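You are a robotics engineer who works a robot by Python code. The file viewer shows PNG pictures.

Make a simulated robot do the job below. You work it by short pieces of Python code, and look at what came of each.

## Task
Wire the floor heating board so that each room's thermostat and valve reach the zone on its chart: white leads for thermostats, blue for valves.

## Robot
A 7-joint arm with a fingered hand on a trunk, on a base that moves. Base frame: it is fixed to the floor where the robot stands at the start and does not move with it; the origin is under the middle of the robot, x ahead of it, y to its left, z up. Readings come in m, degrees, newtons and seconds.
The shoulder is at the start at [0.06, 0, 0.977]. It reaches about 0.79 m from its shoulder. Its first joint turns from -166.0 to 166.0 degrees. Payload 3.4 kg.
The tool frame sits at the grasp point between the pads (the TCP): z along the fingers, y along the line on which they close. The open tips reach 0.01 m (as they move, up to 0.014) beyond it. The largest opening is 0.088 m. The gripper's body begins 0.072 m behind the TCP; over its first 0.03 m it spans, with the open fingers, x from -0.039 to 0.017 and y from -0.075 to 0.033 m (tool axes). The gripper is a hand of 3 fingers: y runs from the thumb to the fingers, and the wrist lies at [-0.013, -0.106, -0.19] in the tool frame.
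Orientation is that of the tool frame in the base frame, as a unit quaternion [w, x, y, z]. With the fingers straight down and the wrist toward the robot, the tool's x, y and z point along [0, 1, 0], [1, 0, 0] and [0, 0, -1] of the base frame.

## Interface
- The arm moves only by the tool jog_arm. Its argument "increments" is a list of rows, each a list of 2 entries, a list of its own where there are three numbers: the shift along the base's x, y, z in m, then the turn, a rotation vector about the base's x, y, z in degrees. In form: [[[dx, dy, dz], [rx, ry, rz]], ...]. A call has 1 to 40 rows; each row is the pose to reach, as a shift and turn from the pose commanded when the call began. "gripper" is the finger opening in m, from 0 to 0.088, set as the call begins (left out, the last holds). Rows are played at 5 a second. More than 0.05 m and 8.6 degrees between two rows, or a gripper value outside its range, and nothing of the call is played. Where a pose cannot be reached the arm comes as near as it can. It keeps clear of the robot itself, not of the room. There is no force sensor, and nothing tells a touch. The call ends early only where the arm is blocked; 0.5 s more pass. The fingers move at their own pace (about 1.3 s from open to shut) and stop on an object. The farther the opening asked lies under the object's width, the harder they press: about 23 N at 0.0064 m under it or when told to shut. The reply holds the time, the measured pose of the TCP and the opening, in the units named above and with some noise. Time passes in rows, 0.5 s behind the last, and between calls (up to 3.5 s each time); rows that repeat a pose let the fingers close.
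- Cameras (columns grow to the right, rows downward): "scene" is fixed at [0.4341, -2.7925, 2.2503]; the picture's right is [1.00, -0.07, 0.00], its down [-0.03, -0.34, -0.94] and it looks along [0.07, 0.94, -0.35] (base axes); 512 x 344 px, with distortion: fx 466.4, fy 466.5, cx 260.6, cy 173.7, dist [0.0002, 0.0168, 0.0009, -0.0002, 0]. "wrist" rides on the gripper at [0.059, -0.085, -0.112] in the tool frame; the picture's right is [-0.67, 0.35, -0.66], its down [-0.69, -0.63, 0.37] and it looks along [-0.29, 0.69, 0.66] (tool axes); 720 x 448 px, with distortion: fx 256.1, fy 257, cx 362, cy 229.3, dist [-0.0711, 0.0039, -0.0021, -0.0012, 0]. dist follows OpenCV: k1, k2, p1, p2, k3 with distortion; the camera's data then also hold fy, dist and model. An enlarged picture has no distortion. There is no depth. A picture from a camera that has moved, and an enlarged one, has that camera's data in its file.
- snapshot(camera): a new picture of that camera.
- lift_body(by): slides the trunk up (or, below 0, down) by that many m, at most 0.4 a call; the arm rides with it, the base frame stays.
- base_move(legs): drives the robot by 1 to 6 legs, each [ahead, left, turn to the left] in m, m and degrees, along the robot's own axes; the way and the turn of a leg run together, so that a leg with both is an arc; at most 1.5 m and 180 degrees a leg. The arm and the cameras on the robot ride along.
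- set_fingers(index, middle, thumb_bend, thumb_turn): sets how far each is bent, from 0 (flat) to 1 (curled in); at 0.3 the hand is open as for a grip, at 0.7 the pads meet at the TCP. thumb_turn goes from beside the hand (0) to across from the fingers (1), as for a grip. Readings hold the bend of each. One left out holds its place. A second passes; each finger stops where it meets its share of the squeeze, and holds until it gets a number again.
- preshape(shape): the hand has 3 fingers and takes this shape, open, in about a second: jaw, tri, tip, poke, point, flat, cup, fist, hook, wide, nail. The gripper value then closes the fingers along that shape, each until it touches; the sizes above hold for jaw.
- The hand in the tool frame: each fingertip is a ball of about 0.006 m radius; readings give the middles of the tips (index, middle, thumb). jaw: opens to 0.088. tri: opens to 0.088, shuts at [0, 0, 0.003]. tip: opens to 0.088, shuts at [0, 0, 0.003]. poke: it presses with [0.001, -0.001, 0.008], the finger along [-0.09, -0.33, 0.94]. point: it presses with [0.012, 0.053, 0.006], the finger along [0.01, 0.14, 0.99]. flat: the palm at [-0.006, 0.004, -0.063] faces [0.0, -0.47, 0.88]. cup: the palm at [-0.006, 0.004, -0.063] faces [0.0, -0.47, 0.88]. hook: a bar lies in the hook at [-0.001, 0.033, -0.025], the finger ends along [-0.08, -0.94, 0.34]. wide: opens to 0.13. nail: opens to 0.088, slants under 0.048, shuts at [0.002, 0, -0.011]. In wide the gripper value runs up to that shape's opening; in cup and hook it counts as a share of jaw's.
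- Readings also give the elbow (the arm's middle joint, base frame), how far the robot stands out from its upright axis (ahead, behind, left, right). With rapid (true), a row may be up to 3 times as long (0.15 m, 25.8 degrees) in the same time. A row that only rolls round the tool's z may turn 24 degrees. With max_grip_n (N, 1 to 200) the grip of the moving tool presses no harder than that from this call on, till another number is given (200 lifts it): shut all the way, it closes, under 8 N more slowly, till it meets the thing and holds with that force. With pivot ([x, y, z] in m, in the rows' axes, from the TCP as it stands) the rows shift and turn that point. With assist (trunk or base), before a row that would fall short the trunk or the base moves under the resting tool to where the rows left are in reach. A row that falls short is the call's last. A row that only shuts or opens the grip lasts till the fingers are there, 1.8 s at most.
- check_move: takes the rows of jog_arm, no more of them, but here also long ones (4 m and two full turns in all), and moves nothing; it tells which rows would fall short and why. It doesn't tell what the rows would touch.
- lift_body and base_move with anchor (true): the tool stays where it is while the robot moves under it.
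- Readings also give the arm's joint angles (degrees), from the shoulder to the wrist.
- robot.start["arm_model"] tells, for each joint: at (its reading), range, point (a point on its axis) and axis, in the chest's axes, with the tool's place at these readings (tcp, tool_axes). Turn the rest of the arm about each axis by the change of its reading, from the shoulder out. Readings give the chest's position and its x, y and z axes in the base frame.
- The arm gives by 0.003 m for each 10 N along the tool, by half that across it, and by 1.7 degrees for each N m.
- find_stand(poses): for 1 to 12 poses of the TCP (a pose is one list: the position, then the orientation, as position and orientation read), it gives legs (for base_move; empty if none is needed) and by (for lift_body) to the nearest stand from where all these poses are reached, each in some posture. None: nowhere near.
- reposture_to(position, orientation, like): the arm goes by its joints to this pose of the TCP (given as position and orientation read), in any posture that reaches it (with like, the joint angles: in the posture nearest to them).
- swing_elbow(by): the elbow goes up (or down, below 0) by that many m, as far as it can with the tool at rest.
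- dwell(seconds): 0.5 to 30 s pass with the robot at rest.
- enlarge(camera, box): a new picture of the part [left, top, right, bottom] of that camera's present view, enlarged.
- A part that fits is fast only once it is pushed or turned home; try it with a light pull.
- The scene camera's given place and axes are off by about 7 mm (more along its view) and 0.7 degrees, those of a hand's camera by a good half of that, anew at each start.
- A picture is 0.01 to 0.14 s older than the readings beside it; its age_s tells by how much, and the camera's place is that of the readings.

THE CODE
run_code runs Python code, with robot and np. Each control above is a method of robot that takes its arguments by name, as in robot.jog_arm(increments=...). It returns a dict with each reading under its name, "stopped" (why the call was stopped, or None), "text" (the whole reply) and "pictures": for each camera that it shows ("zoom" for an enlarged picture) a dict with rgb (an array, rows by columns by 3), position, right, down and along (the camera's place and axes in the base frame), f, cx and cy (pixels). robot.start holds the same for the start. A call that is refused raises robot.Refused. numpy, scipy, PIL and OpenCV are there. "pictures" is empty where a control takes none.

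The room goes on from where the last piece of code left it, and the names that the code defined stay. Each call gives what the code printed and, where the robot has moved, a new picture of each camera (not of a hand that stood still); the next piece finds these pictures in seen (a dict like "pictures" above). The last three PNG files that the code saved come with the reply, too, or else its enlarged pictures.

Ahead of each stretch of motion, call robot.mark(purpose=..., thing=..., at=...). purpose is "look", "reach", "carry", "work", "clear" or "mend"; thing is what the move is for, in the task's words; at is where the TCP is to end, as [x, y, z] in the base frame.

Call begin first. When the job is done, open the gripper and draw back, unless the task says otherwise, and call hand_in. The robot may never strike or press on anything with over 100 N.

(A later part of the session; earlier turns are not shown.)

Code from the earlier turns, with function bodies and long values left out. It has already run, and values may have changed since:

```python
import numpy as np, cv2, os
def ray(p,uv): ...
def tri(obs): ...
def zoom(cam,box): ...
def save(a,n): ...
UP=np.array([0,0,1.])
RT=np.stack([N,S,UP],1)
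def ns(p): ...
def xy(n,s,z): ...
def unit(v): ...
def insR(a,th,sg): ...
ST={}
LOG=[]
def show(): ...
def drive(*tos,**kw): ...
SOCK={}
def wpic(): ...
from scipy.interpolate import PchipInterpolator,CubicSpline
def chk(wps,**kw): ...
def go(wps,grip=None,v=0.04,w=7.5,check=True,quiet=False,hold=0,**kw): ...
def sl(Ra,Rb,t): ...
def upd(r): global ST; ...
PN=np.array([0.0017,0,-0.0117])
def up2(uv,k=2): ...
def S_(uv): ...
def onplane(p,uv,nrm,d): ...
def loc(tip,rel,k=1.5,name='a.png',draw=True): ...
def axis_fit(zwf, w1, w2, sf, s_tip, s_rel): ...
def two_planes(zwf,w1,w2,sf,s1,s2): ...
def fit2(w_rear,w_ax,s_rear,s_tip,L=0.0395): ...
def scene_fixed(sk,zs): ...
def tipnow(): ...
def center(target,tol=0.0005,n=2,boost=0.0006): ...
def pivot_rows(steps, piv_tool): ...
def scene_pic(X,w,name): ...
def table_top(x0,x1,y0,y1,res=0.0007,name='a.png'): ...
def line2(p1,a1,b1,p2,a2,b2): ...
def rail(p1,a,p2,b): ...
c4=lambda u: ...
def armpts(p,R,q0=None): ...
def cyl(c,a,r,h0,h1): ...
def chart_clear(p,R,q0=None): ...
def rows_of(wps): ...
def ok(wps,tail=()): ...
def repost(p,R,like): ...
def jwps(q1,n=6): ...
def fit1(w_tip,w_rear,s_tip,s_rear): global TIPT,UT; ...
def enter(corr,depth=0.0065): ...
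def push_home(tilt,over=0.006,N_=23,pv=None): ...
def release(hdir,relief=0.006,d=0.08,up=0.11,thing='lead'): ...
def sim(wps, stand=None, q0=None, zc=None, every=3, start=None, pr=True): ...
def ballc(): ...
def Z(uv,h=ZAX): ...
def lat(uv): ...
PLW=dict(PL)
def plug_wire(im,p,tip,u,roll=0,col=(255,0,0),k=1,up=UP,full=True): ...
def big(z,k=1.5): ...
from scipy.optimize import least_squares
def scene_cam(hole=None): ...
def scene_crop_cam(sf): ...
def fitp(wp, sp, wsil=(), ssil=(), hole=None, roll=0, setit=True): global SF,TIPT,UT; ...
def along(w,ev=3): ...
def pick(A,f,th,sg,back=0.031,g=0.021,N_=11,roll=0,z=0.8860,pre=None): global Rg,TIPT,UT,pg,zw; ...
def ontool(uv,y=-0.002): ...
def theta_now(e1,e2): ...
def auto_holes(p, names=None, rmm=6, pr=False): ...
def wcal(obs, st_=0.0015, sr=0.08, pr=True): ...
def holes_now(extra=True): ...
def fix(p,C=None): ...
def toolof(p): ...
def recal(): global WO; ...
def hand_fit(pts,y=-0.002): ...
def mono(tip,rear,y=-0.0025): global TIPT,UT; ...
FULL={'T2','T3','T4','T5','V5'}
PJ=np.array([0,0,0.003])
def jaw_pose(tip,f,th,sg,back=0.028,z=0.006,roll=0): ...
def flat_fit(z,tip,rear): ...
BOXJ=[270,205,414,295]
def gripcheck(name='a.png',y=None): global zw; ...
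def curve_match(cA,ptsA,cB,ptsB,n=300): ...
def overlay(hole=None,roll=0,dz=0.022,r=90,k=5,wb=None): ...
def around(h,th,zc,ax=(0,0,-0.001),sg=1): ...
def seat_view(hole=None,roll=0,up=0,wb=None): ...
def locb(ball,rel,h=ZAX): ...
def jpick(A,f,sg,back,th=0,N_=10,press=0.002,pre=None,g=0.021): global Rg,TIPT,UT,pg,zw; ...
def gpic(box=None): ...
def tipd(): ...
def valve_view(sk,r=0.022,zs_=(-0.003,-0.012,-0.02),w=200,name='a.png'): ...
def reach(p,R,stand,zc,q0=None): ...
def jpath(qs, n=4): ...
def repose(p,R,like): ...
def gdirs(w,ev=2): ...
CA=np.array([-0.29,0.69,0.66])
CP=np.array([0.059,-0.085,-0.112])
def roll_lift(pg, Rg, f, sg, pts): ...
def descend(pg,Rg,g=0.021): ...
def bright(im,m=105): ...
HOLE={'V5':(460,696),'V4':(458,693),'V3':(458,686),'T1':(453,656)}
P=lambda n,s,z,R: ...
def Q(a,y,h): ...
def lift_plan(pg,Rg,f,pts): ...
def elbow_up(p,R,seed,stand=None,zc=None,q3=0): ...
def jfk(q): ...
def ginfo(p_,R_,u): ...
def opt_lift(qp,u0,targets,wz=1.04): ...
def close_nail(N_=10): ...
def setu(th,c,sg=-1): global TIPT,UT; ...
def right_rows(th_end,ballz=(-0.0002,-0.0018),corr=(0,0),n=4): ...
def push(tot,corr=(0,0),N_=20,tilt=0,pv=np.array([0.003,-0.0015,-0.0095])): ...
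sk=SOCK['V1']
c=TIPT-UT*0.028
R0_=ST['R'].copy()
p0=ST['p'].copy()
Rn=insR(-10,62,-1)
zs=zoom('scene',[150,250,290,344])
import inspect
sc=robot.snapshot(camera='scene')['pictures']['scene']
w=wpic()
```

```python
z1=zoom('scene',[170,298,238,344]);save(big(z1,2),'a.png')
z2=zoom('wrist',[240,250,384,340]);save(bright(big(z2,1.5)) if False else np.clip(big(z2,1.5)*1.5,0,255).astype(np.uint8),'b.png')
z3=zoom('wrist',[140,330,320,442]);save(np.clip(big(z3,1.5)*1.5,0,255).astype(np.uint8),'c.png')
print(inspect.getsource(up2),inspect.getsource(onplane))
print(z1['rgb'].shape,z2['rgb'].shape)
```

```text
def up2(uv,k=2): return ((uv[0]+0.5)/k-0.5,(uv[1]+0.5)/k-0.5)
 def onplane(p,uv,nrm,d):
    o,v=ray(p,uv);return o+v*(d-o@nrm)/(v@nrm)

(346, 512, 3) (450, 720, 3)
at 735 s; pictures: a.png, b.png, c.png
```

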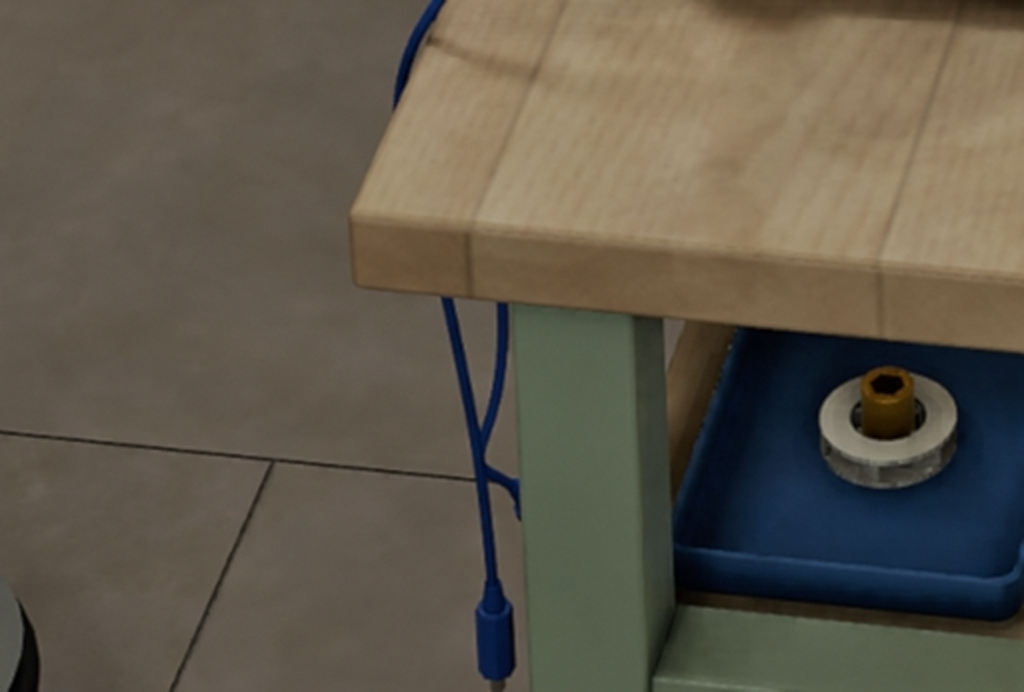

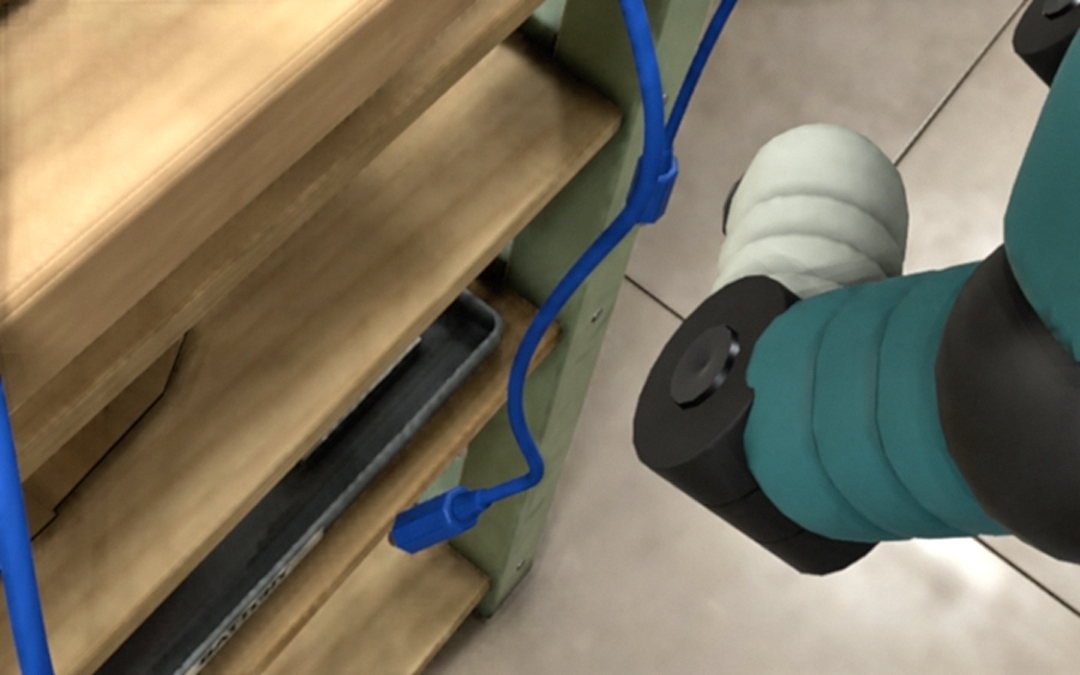

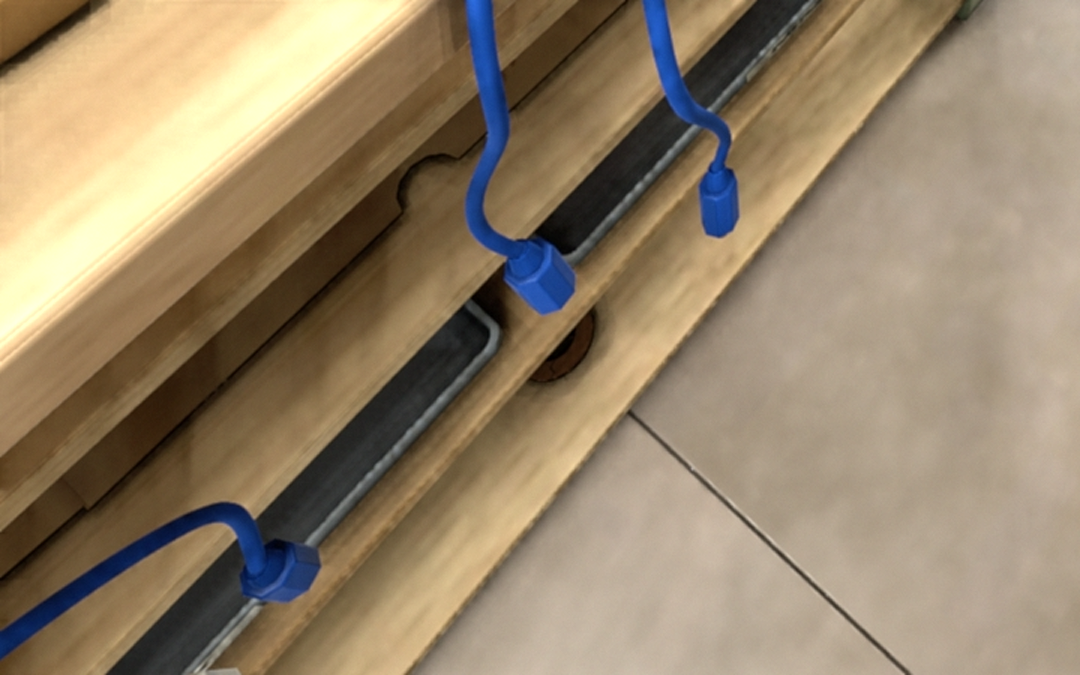

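```python
X,e=tri([(fix(z1),up2((495,640))),(fix(z2),up2((655,190),1.5))]);print('V5',ns(X),e)
for i in range(-16,0): print(i,LOG[i]['time_s'],ns(LOG[i]['p']).round(3),ns(LOG[i]['w']['position']).round(3),ns(LOG[i]['w']['along']).round(2))
HP={'V5':X}
for nm,z,uv in[('V4',z2,(435,520)),('V3',z3,(718,205)),('V2',z3,(540,278)),('V1',z3,(282,572))]:
    o,d=ray(fix(z),up2(uv,1.5));print(nm,[ns(o+d*(zz-o[2])/d[2]).round(3).tolist() for zz in(0.75,0.7,0.65,0.6)])
```

```text
V5 [ 0.4601 -0.7472  0.624 ] [0.0002627327492950088, 0.0002627327492949592]
-16 677.5 [ 0.561 -0.515  0.949] [ 0.482 -0.428  1.046] [ 0.47 -0.72 -0.52]
-15 678.5 [ 0.561 -0.514  0.951] [ 0.483 -0.427  1.049] [ 0.47 -0.71 -0.52]
-14 680.5 [ 0.49  -0.513  1.065] [ 0.413 -0.424  1.162] [ 0.47 -0.72 -0.52]
-13 685.9 [0.849 0.333 1.066] [0.772 0.421 1.163] [ 0.47 -0.71 -0.52]
-12 688.5 [0.942 0.259 0.935] [0.881 0.378 1.006] [ 0.56 -0.69 -0.45]
-11 690.0 [0.938 0.252 0.878] [0.868 0.367 0.948] [ 0.61 -0.66 -0.44]
-10 691.9 [0.938 0.252 0.878] [0.868 0.368 0.948] [ 0.61 -0.65 -0.44]
-9 698.3 [0.776 0.346 1.439] [0.659 0.337 1.342] [0.64 0.08 0.76]
-8 707.2 [ 0.423 -0.441  1.438] [ 0.306 -0.448  1.342] [0.64 0.07 0.77]
-7 713.1 [ 0.557 -0.456  0.973] [ 0.468 -0.371  1.062] [ 0.55 -0.69 -0.47]
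-6 718.8 [ 0.558 -0.456  0.964] [ 0.493 -0.376  1.077] [ 0.41 -0.67 -0.63]
-5 724.0 [ 0.557 -0.455  0.962] [ 0.5   -0.383  1.083] [ 0.36 -0.62 -0.69]
-4 725.8 [ 0.555 -0.456  0.955] [ 0.498 -0.384  1.077] [ 0.37 -0.62 -0.69]
-3 727.2 [ 0.559 -0.455  0.947] [ 0.502 -0.383  1.069] [ 0.37 -0.62 -0.69]
-2 728.4 [ 0.557 -0.452  0.944] [ 0.501 -0.381  1.067] [ 0.36 -0.62 -0.69]
-1 731.2 [ 0.369 -0.551  0.992] [ 0.354 -0.468  1.119] [ 0.18 -0.67 -0.72]
V4 [[0.42, -0.587, 0.75], [0.43, -0.604, 0.7], [0.44, -0.621, 0.65], [0.449, -0.638, 0.6]]
V3 [[0.419, -0.507, 0.75], [0.429, -0.514, 0.7], [0.439, -0.52, 0.65], [0.449, -0.526, 0.6]]
V2 [[0.441, -0.474, 0.75], [0.453, -0.476, 0.7], [0.466, -0.477, 0.65], [0.478, -0.479, 0.6]]
V1 [[0.439, -0.413, 0.75], [0.451, -0.406, 0.7], [0.463, -0.4, 0.65], [0.475, -0.394, 0.6]]
at 735 s; pictures: none, as the robot has not moved
```

```python
print({k:ns(v).round(3).tolist() for k,v in SOCK.items()})
print(ST['chest position'],ST['stands out'])
print([(j['range']) for j in robot.start['arm_model']['joints']] if 'joints' in robot.start['arm_model'] else robot.start['arm_model'])
def cyc(s_pick,zname,stand,zc,q0,hp=-30,hi=-90,th=72,thi=75):
    Z=ns(SOCK[zname])
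    w=[(xy(0.37,s_pick-0.03,0.70),insR(hp,th,-1)),(xy(0.455,s_pick,0.63),insR(hp,th,-1))]
    q=sim(w,stand,q0,zc,every=50)
    w=[(xy(0.37,s_pick-0.03,0.72),insR(hp,th,-1)),(xy(0.36,s_pick-0.06,0.92),insR(hp-10,th,-1)),(xy(0.48,s_pick-0.08,1.12),insR(hp-35,th,-1)),(xy(0.63,Z[1]-0.02,1.10),insR(hi,thi,-1)),(xy(Z[0],Z[1],0.95),insR(hi,thi,-1))]
    return sim(w,stand,q,zc,every=5)
for stand,zc in[((0.0,-0.33,0),1.0),((0.0,-0.15,0),1.0),((0.03,-0.45,0),1.0)]:
    print(stand,zc);cyc(-0.34,'ZT1',stand,zc,ST['joint angles'])
```

```text
{'T1': [0.564, -0.155, 0.924], 'V1': [0.549, -0.455, 0.938], 'ZT1': [0.659, -0.209, 0.93], 'ZV1': [0.656, -0.455, 0.93], 'T2': [0.564, -0.214, 0.924], 'V2': [0.549, -0.514, 0.938], 'ZT2': [0.658, -0.255, 0.93], 'ZV2': [0.656, -0.501, 0.93], 'T3': [0.563, -0.273, 0.924], 'V3': [0.548, -0.573, 0.938], 'ZT3': [0.658, -0.301, 0.93], 'ZV3': [0.655, -0.547, 0.93], 'T4': [0.563, -0.332, 0.924], 'V4': [0.548, -0.632, 0.938], 'ZT4': [0.657, -0.347, 0.93], 'ZV4': [0.655, -0.593, 0.93], 'T5': [0.562, -0.391, 0.924], 'V5': [0.547, -0.691, 0.938], 'ZT5': [0.657, -0.393, 0.93], 'ZV5': [0.655, -0.639, 0.93]}
[-0.2099, -0.3756, 1.0905] [0.502, 0.275, 0.27, 0.279]
{'at': [31.17, 2.39, -25.28, 73.46, 31.32, 82.75, -54.21], 'range': [[-164.0, 164.0], [-84.0, 118.0], [-147.0, 147.0], [2.0, 147.0], [-164.0, 164.0], [-115.0, 115.0], [-172.0, 172.0]], 'point': [[0.0605, -0.0001, -0.1532], [0.0606, -0.0001, 0.0003], [0.0634, -0.0018, 0.0784], [0.0889, -0.0343, 0.2592], [0.1383, -0.1069, 0.317], [0.2523, -0.2769, 0.3693], [0.2944, -0.2769, 0.3134]], 'axis': [[-0.0006, 0.0001, -1.0], [0.5176, 0.8556, -0.0002], [0.0363, -0.0217, 0.9991], [0.8331, 0.5528, -0.0182], [0.5394, -0.8048, 0.2479], [0.6481, 0.5847, 0.4879], [0.6014, 0.0001, -0.799]], 'slides': [False, False,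 False, False, False, False, False], 'tcp': [0.3581, -0.2642, 0.1795], 'tool_axes': [[0.0, 1.0, 0.0001], [1.0, 0.0, -0.0006], [-0.0006, 0.0001, -1.0]]}
(0.0, -0.33, 0) 1.0
0 [ 50.  10.  42. 128.  98. -33. -32.] err 0.000 elb [ 0.12 -0.37  1.25] wr [ 0.37 -0.38  1.06]
11 [ 25.  65.  30. 121.  45. -59.   1.] err 0.000 elb [ 0.29 -0.42  1.08] wr [ 0.34 -0.28  0.81]
0 [ 26.  63.  31. 124.  44. -60.   2.] err 0.000 elb [ 0.29 -0.42  1.09] wr [ 0.33 -0.29  0.81]
5 [ 48.   7.  47. 147.  54. -31.   2.] err 0.102 elb [ 0.12 -0.35  1.26] wr [ 0.29 -0.33  1.  ]
10 [ 68. -42.  38. 143.  50.  39. -10.] err 0.000 elb [ 0.02 -0.18  1.21] wr [ 0.25 -0.39  1.16]
15 [81. -9. 55. 95. 27. 54. -3.] err 0.000 elb [ 0.09 -0.3   1.26] wr [ 0.37 -0.44  1.3 ]
20 [ 34.  31.  59.  64. -29.  58.  29.] err 0.000 elb [ 0.2  -0.39  1.21] wr [ 0.5  -0.31  1.29]
25 [ 22.  47.  51.  66. -40.  42.  32.] err 0.000 elb [ 0.26 -0.38  1.16] wr [ 0.55 -0.27  1.14]
26 [ 22.  48.  50.  68. -41.  40.  33.] err 0.000 elb [ 0.26 -0.38  1.16] wr [ 0.55 -0.27  1.13]
(0.0, -0.15, 0) 1.0
0 [ 51.  11.  41. 127.  97. -32. -33.] err 0.000 elb [ 0.12 -0.19  1.25] wr [ 0.37 -0.21  1.06]
11 [ 52.  63.  25. 115.  24. -40.  -6.] err 0.000 elb [ 0.22 -0.33  1.09] wr [ 0.34 -0.28  0.81]
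0 [ 54.  61.  25. 118.  22. -41.  -6.] err 0.000 elb [ 0.22 -0.34  1.1 ] wr [ 0.33 -0.29  0.81]
5 [ 80.  22.  36. 141.   6. -18.   5.] err 0.000 elb [ 0.1  -0.27  1.23] wr [ 0.25 -0.33  0.96]
10 [149.  25. 109. 122. -17.  28.  15.] err 0.000 elb [-0.01 -0.23  1.24] wr [ 0.25 -0.39  1.16]
15 [ 89.  35.  77.  67. -19.  63.   4.] err 0.000 elb [ 0.1  -0.3   1.21] wr [ 0.37 -0.44  1.3 ]
20 [ 51.  43.  68.  51. -30.  67.   7.] err 0.000 elb [ 0.2  -0.28  1.18] wr [ 0.5  -0.31  1.29]
25 [ 44.  55.  62.  62. -36.  48.   8.] err 0.000 elb [ 0.24 -0.28  1.14] wr [ 0.55 -0.27  1.14]
26 [ 45.  55.  62.  63. -37.  46.   8.] err 0.000 elb [ 0.24 -0.29  1.14] wr [ 0.55 -0.27  1.13]
(0.03, -0.45, 0) 1.0
0 [ 50.  10.  42. 127.  99. -33. -33.] err 0.000 elb [ 0.15 -0.49  1.25] wr [ 0.4  -0.5   1.06]
13 [  3.  67.  33. 117.  62. -66.   8.] err 0.000 elb [ 0.34 -0.44  1.08] wr [ 0.34 -0.28  0.81]
0 [  3.  65.  34. 121.  62. -67.   9.] err 0.000 elb [ 0.34 -0.45  1.08] wr [ 0.33 -0.29  0.81]
5 [ 28.  19.  63. 147.  85. -53.   1.] err 0.065 elb [ 0.19 -0.47  1.24] wr [ 0.28 -0.32  0.98]
10 [-11. -39.   9. 147. 150. -42. -94.] err 0.007 elb [-0.05 -0.47  1.22] wr [ 0.25 -0.39  1.16]
15 [ -31.  -17.  -23.  105.  164.  -51. -138.] err 0.002 elb [ 0.06 -0.48  1.26] wr [ 0.37 -0.44  1.3 ]
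20 [  -4.   21.   21.   67.  164.  -54. -144.] err 0.005 elb [ 0.21 -0.43  1.23] wr [ 0.5  -0.31  1.29]
25 [ -10.   39.   19.   66.  159.  -38. -142.] err 0.000 elb [ 0.27 -0.41  1.18] wr [ 0.55 -0.27  1.14]
26 [ -10.   39.   18.   68.  158.  -36. -142.] err 0.000 elb [ 0.28 -0.41  1.18] wr [ 0.55 -0.27  1.13]
at 735 s; pictures: none, as the robot has not moved
```

```python
PL=PLW
robot.mark(purpose='reach',thing='free plug of the white lead from the LOUNGE thermostat',at=xy(0.455,-0.34,0.63).tolist())
upd(robot.preshape(shape='jaw'));show()
drive((-0.03,-0.17,0))
HW4=fix(wpic())
save(big(HW4,2),'a.png')
s=scene_pic(ST['p']+[0,0,0.03],90,'b.png')
```

```text
t 736.2 stop None tcp ns [ 0.3707 -0.5519  0.9934] gap 0.078 q [50.0, 11.4, 42.1, 124.8, 99.4, -33.3, -34.8] elbow [ 0.   -0.45  1.34] base [-0.123 -0.412] 0.4
  tips [[0.0053, 0.049, 0.0018], [-0.0083, 0.0435, 0.0044], [0.0004, -0.0478, 0.0015]] bend [0.31, 0.35, 0.36, 0.98] out [0.516, 0.275, 0.27, 0.279]
t 738.4 stop None tcp ns [ 0.4601 -0.3198  0.9928] gap 0.0834 q [50.0, 11.3, 42.0, 124.9, 99.5, -33.2, -34.8] elbow [ 0.09 -0.22  1.34] base [-0.034 -0.175] -0.2
  tips [[0.0046, 0.0496, 0.0022], [-0.0084, 0.0493, 0.0044], [-0.0006, -0.0499, 0.0005]] bend [0.3, 0.3, 0.34, 0.97] out [0.516, 0.279, 0.262, 0.266]
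at 739 s; pictures: scene, wrist, a.png, b.png
```

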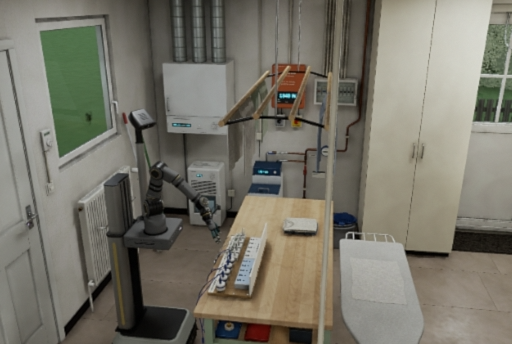

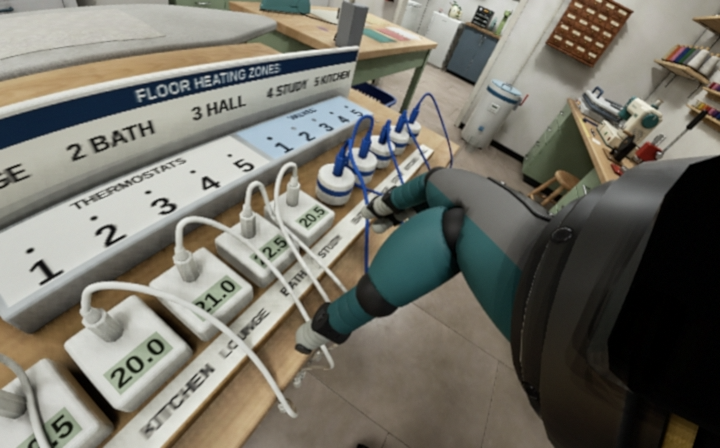

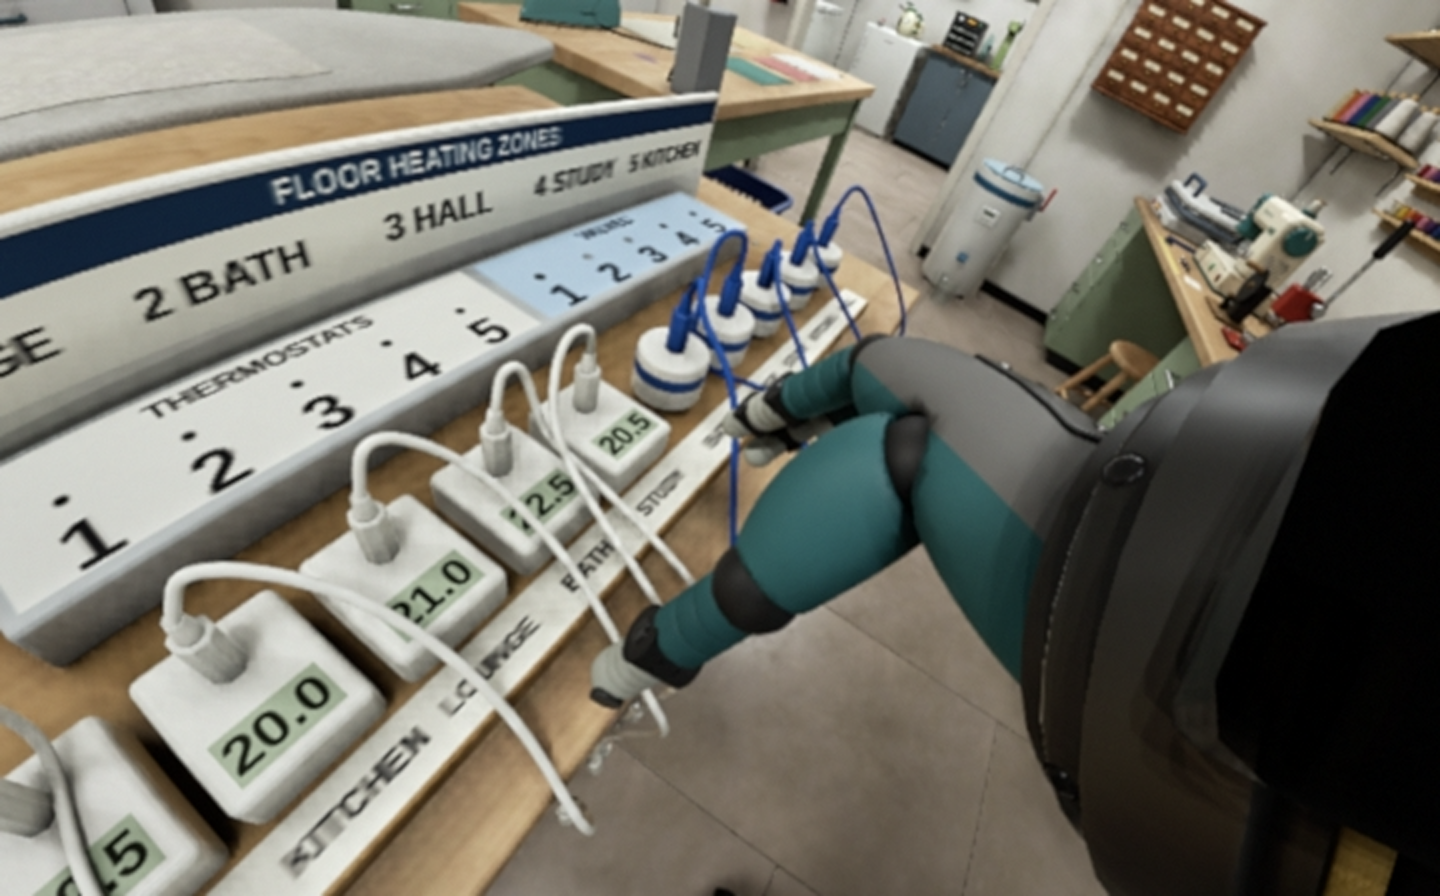

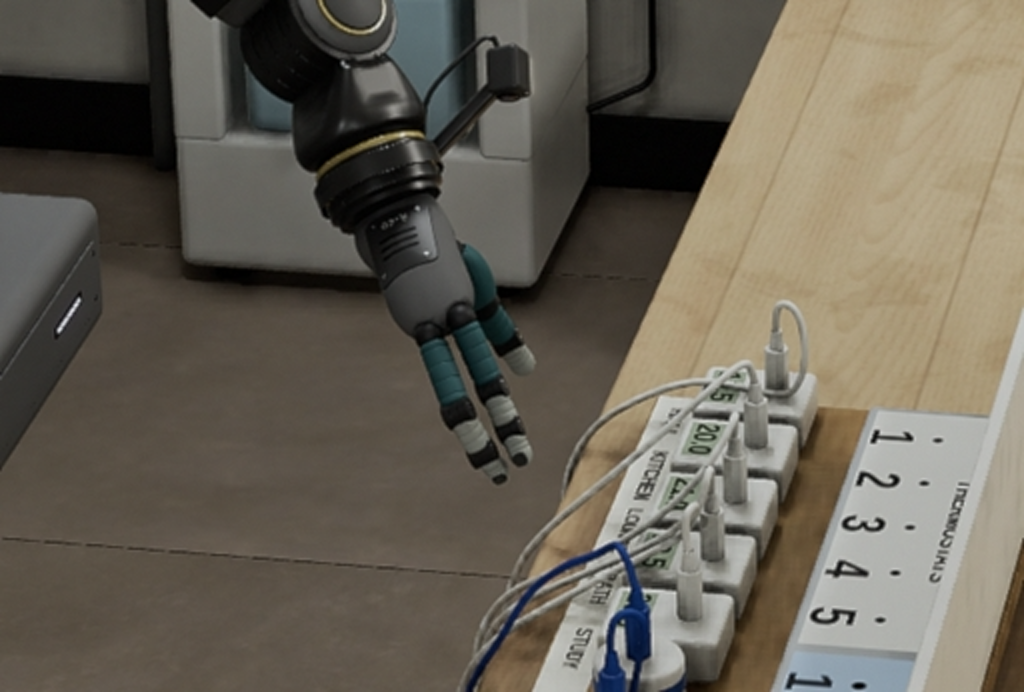

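```python
z=zoom('wrist',[210,150,410,275]);save(big(z,1.8),'a.png')
z4=zoom('wrist',[235,325,385,420]);save(np.clip(big(z4,1.5)*1.4,0,255).astype(np.uint8),'b.png');HZ4=fix(z4)
s=scene_pic(xy(0.5,-0.38,0.92),45,'c.png')
```

```text
at 739 s; pictures: a.png, b.png, c.png
```

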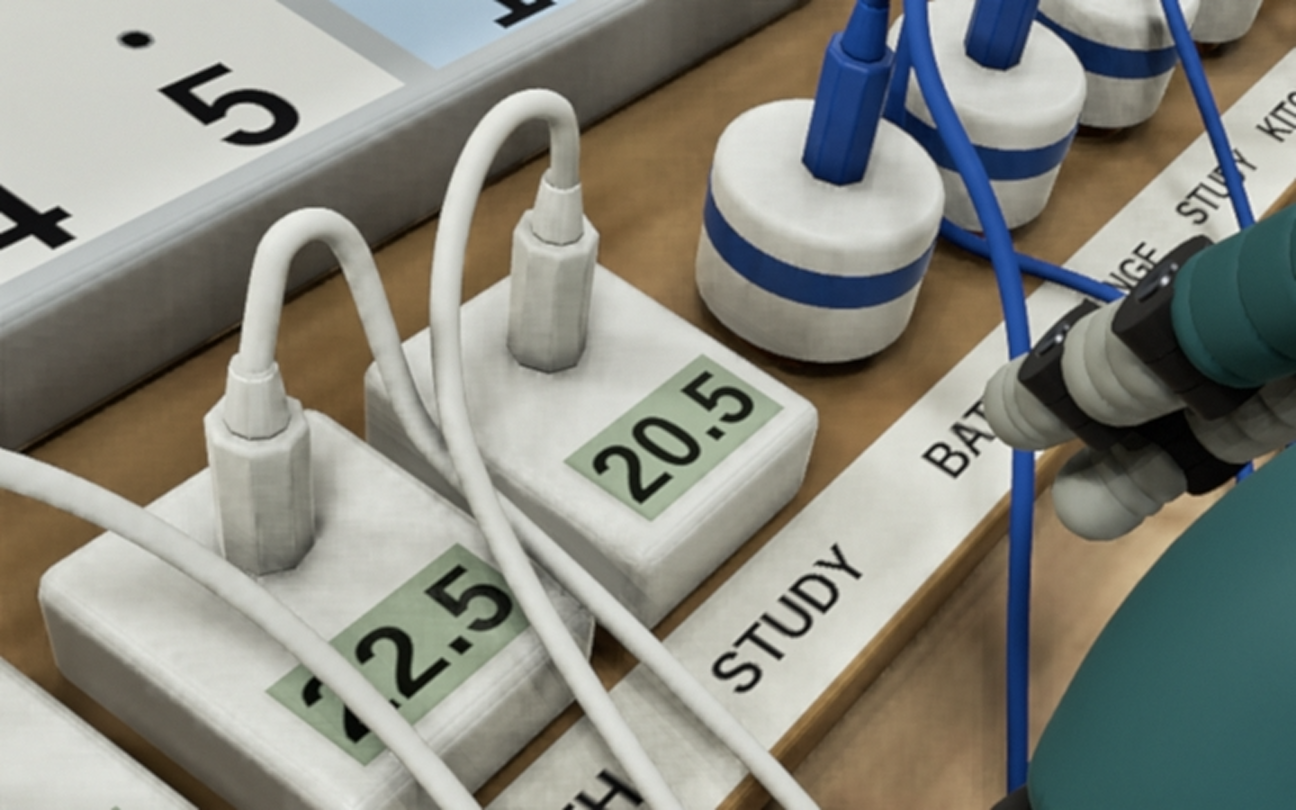

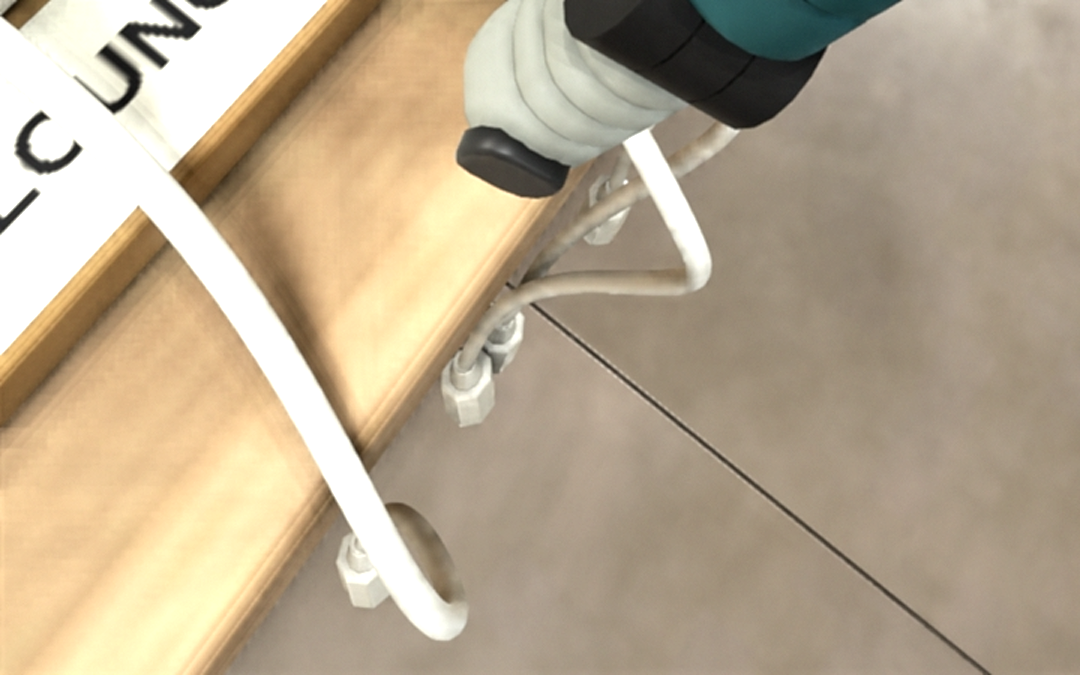

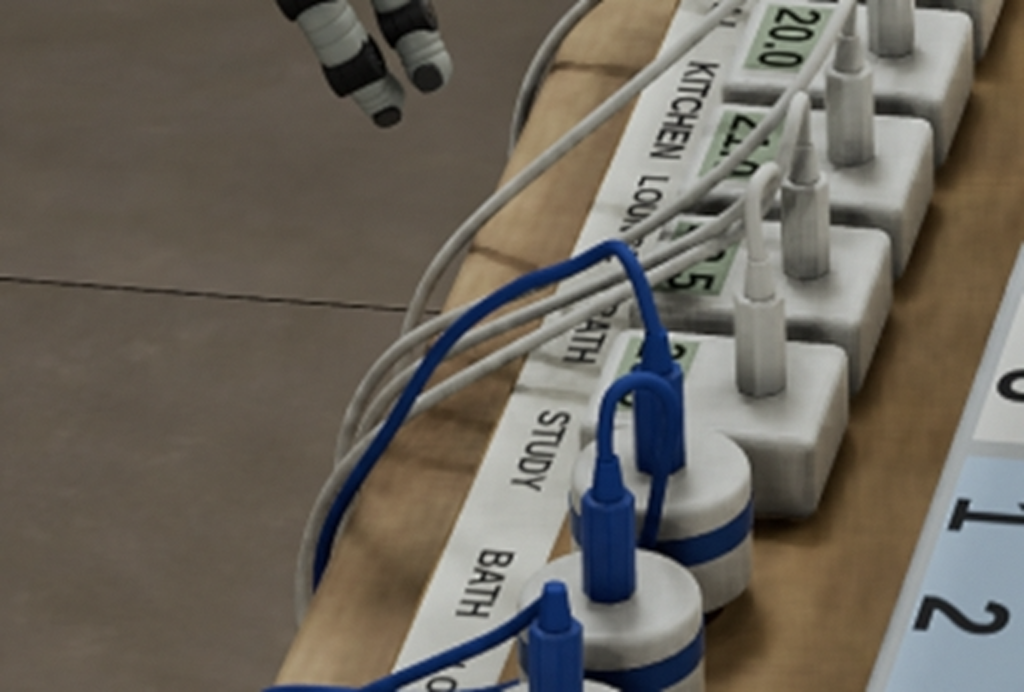

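```python
w=[(xy(0.38,-0.33,0.93),insR(-15,65,-1)),(xy(0.37,-0.35,0.72),insR(-30,70,-1))]
sim(w);chk(w)
go(w,grip=0.036)
HW5=fix(ST['w']);save(big(HW5,2),'a.png')
```

```text
0 [ 51.  10.  42. 128.  98. -31. -33.] err 0.000 elb [ 0.09 -0.21  1.34] wr [ 0.33 -0.23  1.15]
3 [ 55.  11.  37. 144.  59. -26.  -4.] err 0.000 elb [ 0.09 -0.23  1.34] wr [ 0.26 -0.25  1.08]
6 [ 57.  43.  30. 138.  25. -44.   4.] err 0.000 elb [ 0.15 -0.33  1.26] wr [ 0.25 -0.28  0.97]
9 [ 56.  61.  23. 126.  12. -48.   3.] err 0.000 elb [ 0.17 -0.37  1.19] wr [ 0.25 -0.3   0.89]
10 every row is in reach
fingertips at the last pose, as now bent (base frame): [[0.309, -0.465, 0.719], [0.297, -0.468, 0.713], [0.274, -0.372, 0.719]]
t 741.5 stop None tcp ns [ 0.3705 -0.3495  0.7204] gap 0.0369 q [55.4, 61.7, 22.8, 126.2, 12.8, -48.3, 3.0] elbow [ 0.18 -0.37  1.19] base [-0.034 -0.175] -0.2
  tips [[0.0045, 0.0221, 0.003], [-0.009, 0.0241, 0.0039], [-0.0003, -0.0234, 0.0022]] bend [0.54, 0.54, 0.53, 1.0] out [0.432, 0.279, 0.262, 0.267]
  err mm [0.5 0.5 0.4] deg [-0.08 -0.11 -0.32] rows 10
at 742 s; pictures: scene, wrist, a.png
```

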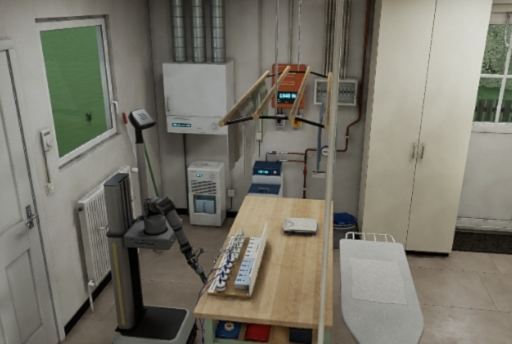

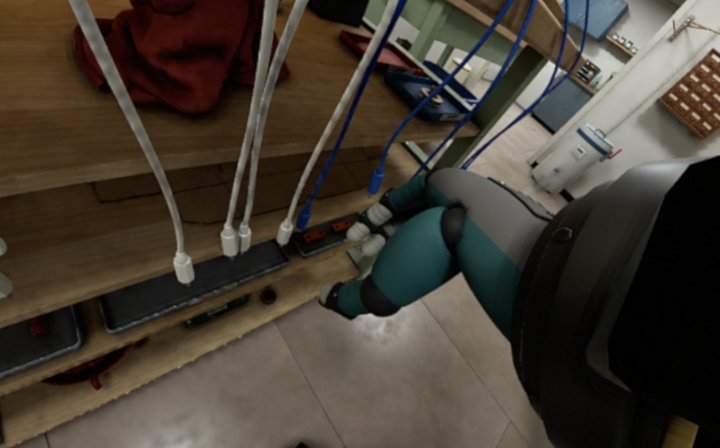

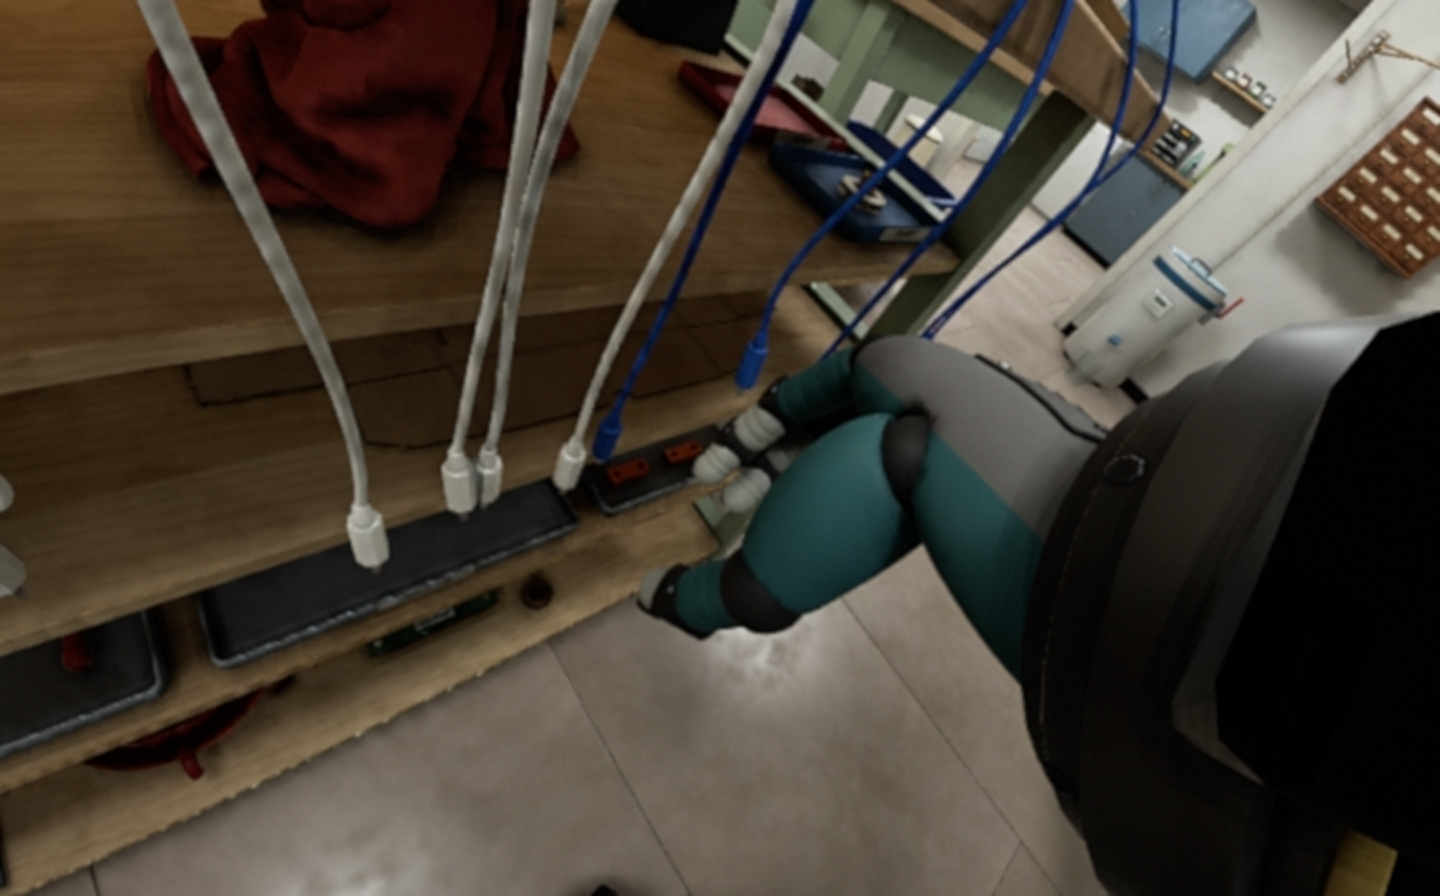

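```python
z5=zoom('wrist',[165,195,325,295]);HZ5=fix(z5);save(np.clip(big(z5,1.5)*1.3,0,255).astype(np.uint8),'a.png')
z=zoom('wrist',[180,0,400,137]);save(np.clip(big(z,1.5)*1.3,0,255).astype(np.uint8),'b.png')
save(np.clip(cv2.resize(z4['rgb'][70:430,200:500],None,fx=3,fy=3,interpolation=cv2.INTER_CUBIC)*1.2,0,255).astype(np.uint8),'c.png')
```

```text
at 746 s; pictures: a.png, b.png, c.png
```

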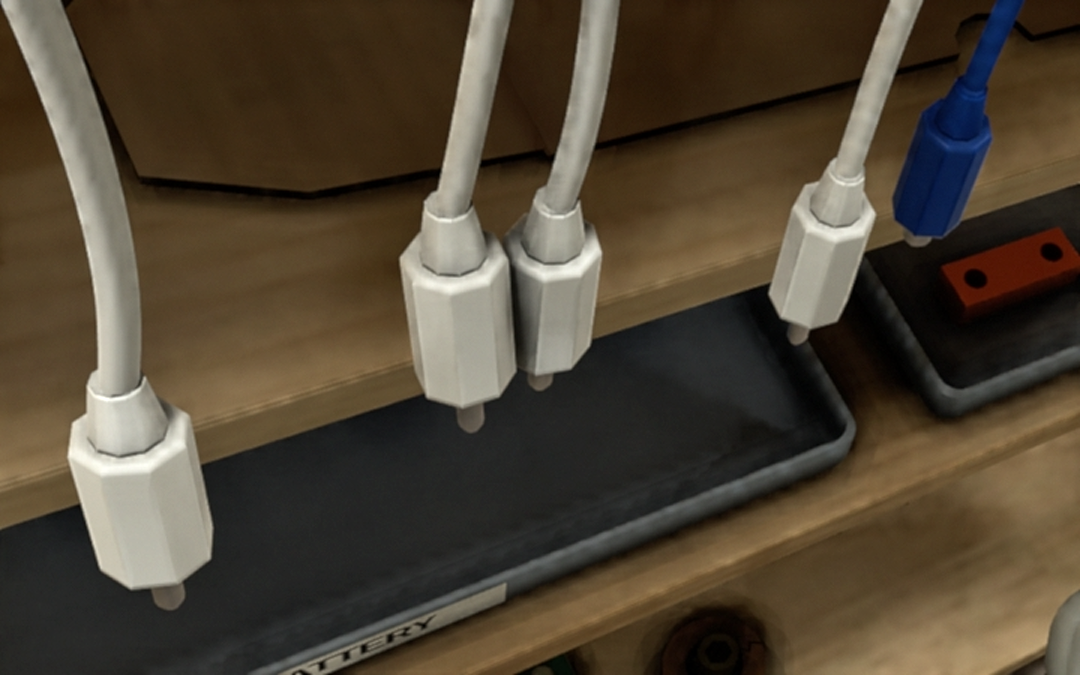

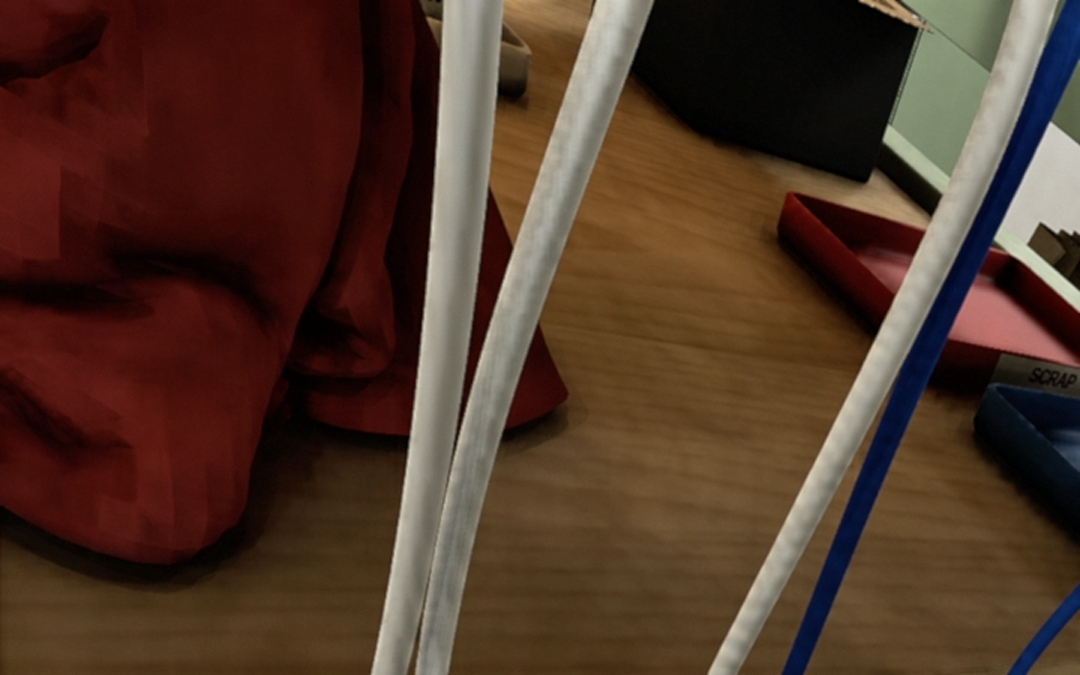

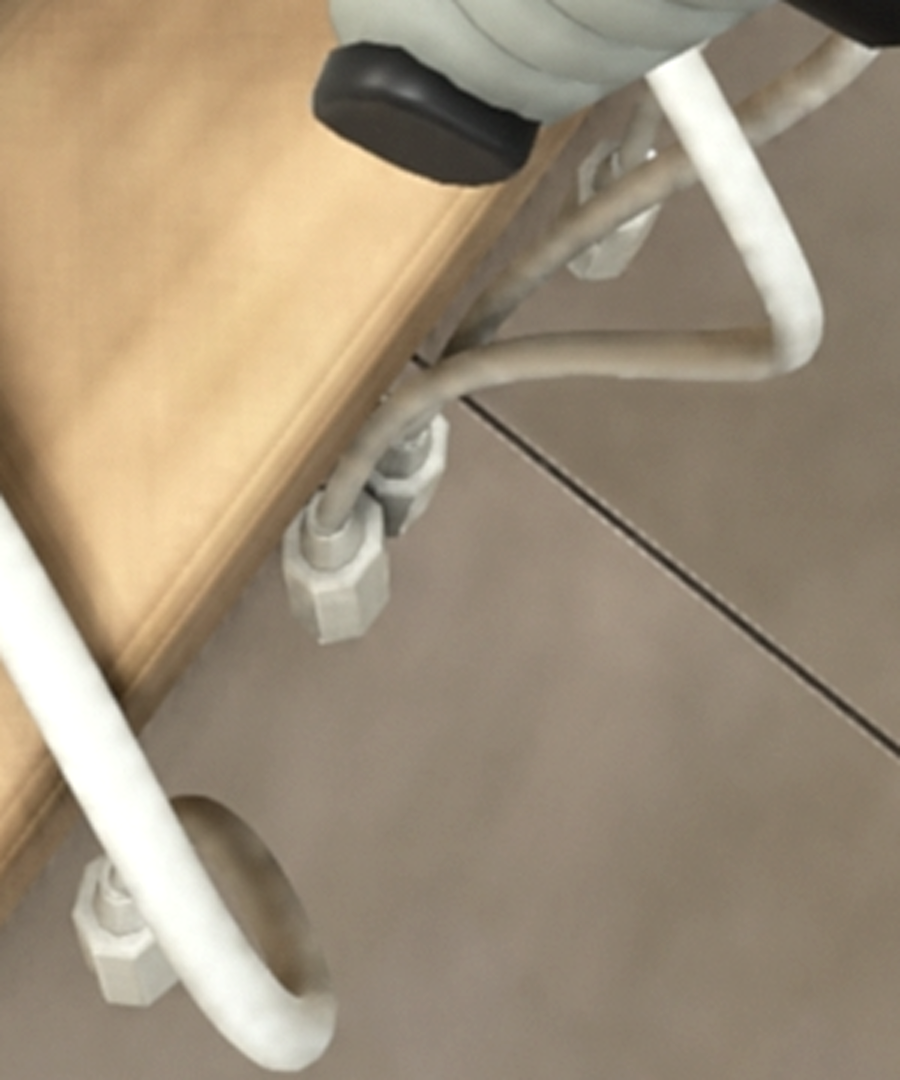

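```python
def hang_fit(obs,pl=None,sil=(),prior=None,pr=True):
    # obs: [(picture,{feature:pixel},sigma)], gives body centre and axis (toward the pin)
    pl=pl or PL;D=dict(ball=pl['rp'],front=pl['pin'],rear=pl['pin']+pl['body'],rel=pl['pin']+pl['body']+pl['rel']);c0=pl['pin']+pl['body']/2
    O=[(ray(p,uv),D[k]-c0,sg) for p,f,sg in obs for k,uv in f.items()];SL=[[ray(p,a) for a in L] for p,L in sil]
    def res(x):
        C=x[:3];u=unit(x[3:]);out=[(np.linalg.norm(x[3:])-1)*100]+list((u+UP)/0.6)
        for (o,d),dd,sg in O: v=C-u*dd-o;out+=list((v-d*(v@d))/sg)
        for L in SL:
            rr=[abs((C-o)@unit(np.cross(d,u))) for o,d in L];out+=[(a-np.mean(rr))/0.0002 for a in rr]+[(np.mean(rr)-0.0061)/0.00025]
        if prior is not None: out+=list((C-prior[0])/prior[1])
        return np.array(out)
    o,d=O[0][0];r=least_squares(res,np.r_[o+d*0.22 if prior is None else prior[0],-UP],x_scale=[1e-3]*3+[0.03]*3);cov=np.linalg.inv(r.jac.T@r.jac)
    C,u=r.x[:3],unit(r.x[3:])
    if pr: print('C',ns(C).round(4),'u',ns(u).round(2),'sd',(np.sqrt(np.diag(RT.T@cov[:3,:3]@RT))*1e3).round(1),np.sqrt(np.diag(cov[3:,3:])).round(2),'cost',round(r.cost,1))
    return C,u
def F_(k=1.5,off=(0,0),**f): return {n_:(up2(v,k)[0]+off[0],up2(v,k)[1]+off[1]) for n_,v in f.items()}
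HG={}
for nm,a,b in[('T3',F_(rel=(452,204),rear=(455,255),front=(467,373),ball=(470,419)),F_(3,(200,70),rel=(330,518),rear=(333,545),front=(340,598))),
 ('T5',F_(rel=(558,202),rear=(553,249),ball=(540,378)),F_(3,(200,70),rear=(402,456))),
 ('T4',F_(rel=(847,170),rear=(836,207),ball=(798,333)),F_(3,(200,70),rear=(622,182),front=(602,243))),
 ('T2',F_(rel=(118,386),rear=(130,440),front=(156,548),ball=(168,595)),F_(3,(200,70),rel=(120,884),rear=(121,912),front=(136,962)))]:
    print(nm);HG[nm]=hang_fit([(HZ5,a,0.0003),(HZ4,b,0.0008)])
im=np.clip(big(z5,1.5)*1.3,0,255).astype(np.uint8)
for C,u in HG.values(): plug_wire(im,HZ5,C+u*0.0265,u,k=1.5)
save(im,'a.png')
```

```text
T3
C [ 0.4625 -0.3149  0.6319] u [-0.13 -0.02 -0.99] sd [0.5 0.3 0.9] [0.01 0.01 0.01] cost 1.7
T5
C [ 0.4636 -0.3276  0.6284] u [ 0.02 -0.01 -1.  ] sd [0.8 0.5 1.4] [0.01 0.01 0.01] cost 2.6
T4
C [ 0.4598 -0.3708  0.6215] u [-0. -0. -1.] sd [0.6 0.5 1.1] [0.01 0.01 0.01] cost 1.0
T2
C [ 0.459  -0.2746  0.6177] u [-0.12  0.02 -0.99] sd [0.5 0.2 1. ] [0.01 0.01 0.01] cost 4.8
at 746 s; pictures: a.png
```

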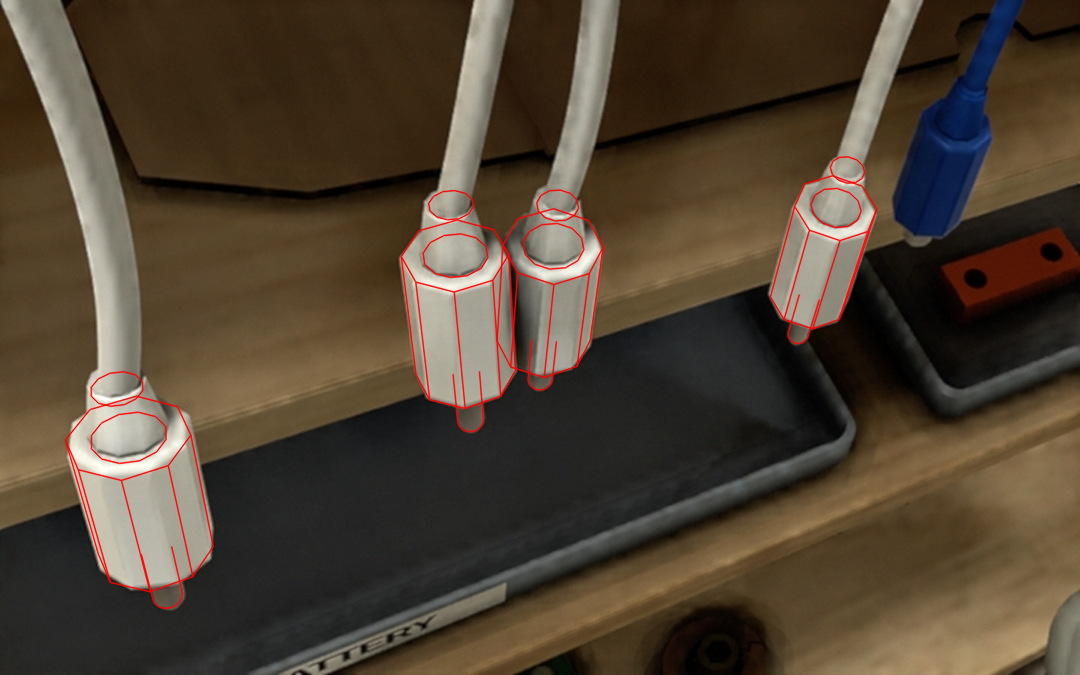

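```python
def curve3(pa,ua,pb,ub):
    ub=np.array(ub,float);t=np.linspace(0,len(ub)-1,300);B=PchipInterpolator(np.arange(len(ub)),ub)(t);RB=[ray(pb,u) for u in B];out=[]
    for u in ua:
        o,d=ray(pa,u);best=None
        for o2,d2 in RB:
            n_=np.cross(d,d2);e=abs((o2-o)@n_)/np.linalg.norm(n_);l=np.cross(o2-o,d2)@n_/(n_@n_)
            if l>0 and(best is None or e<best[0]): best=(e,o+d*l)
        out.append(np.r_[ns(best[1]),best[0]])
    return np.array(out)
cr=lambda L:[(up2(u,3)[0]+200,up2(u,3)[1]+70) for u in L]
A3=curve3(HW5,[up2(u) for u in[(457,452),(470,395),(481,350),(505,240),(517,180),(527,120),(535,60),(543,5)]],HZ4,cr([(330,518),(370,440),(430,385),(500,355),(620,352),(770,355),(800,325)]))
A5=curve3(HW5,[up2(u) for u in[(490,452),(499,400),(505,350),(515,270),(529,205),(547,145),(572,75),(600,5)]],HZ4,cr([(415,440),(440,370),(500,300),(580,235),(680,170),(780,100),(860,50)]))
print(A3.round(4));print(A5.round(4))
```

```text
[[ 0.4659 -0.3145  0.6533  0.0001]
 [ 0.4648 -0.3185  0.6892  0.    ]
 [ 0.461  -0.3198  0.7157  0.0001]
 [ 0.448  -0.3178  0.767   0.    ]
 [ 0.4424 -0.3163  0.7864  0.0001]
 [ 0.4385 -0.3148  0.8015  0.0001]
 [ 0.4357 -0.3133  0.8136  0.0001]
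 [ 0.4336 -0.3122  0.823   0.    ]]
[[ 0.4631 -0.3277  0.6507  0.    ]
 [ 0.4635 -0.3295  0.6841  0.    ]
 [ 0.461  -0.3283  0.7137  0.0001]
 [ 0.4571 -0.3263  0.7502  0.0001]
 [ 0.4537 -0.3261  0.7732  0.    ]
 [ 0.4505 -0.3266  0.7908  0.0001]
 [ 0.4472 -0.3278  0.808   0.    ]
 [ 0.4444 -0.3292  0.8226  0.0001]]
at 746 s; pictures: none, as the robot has not moved
```

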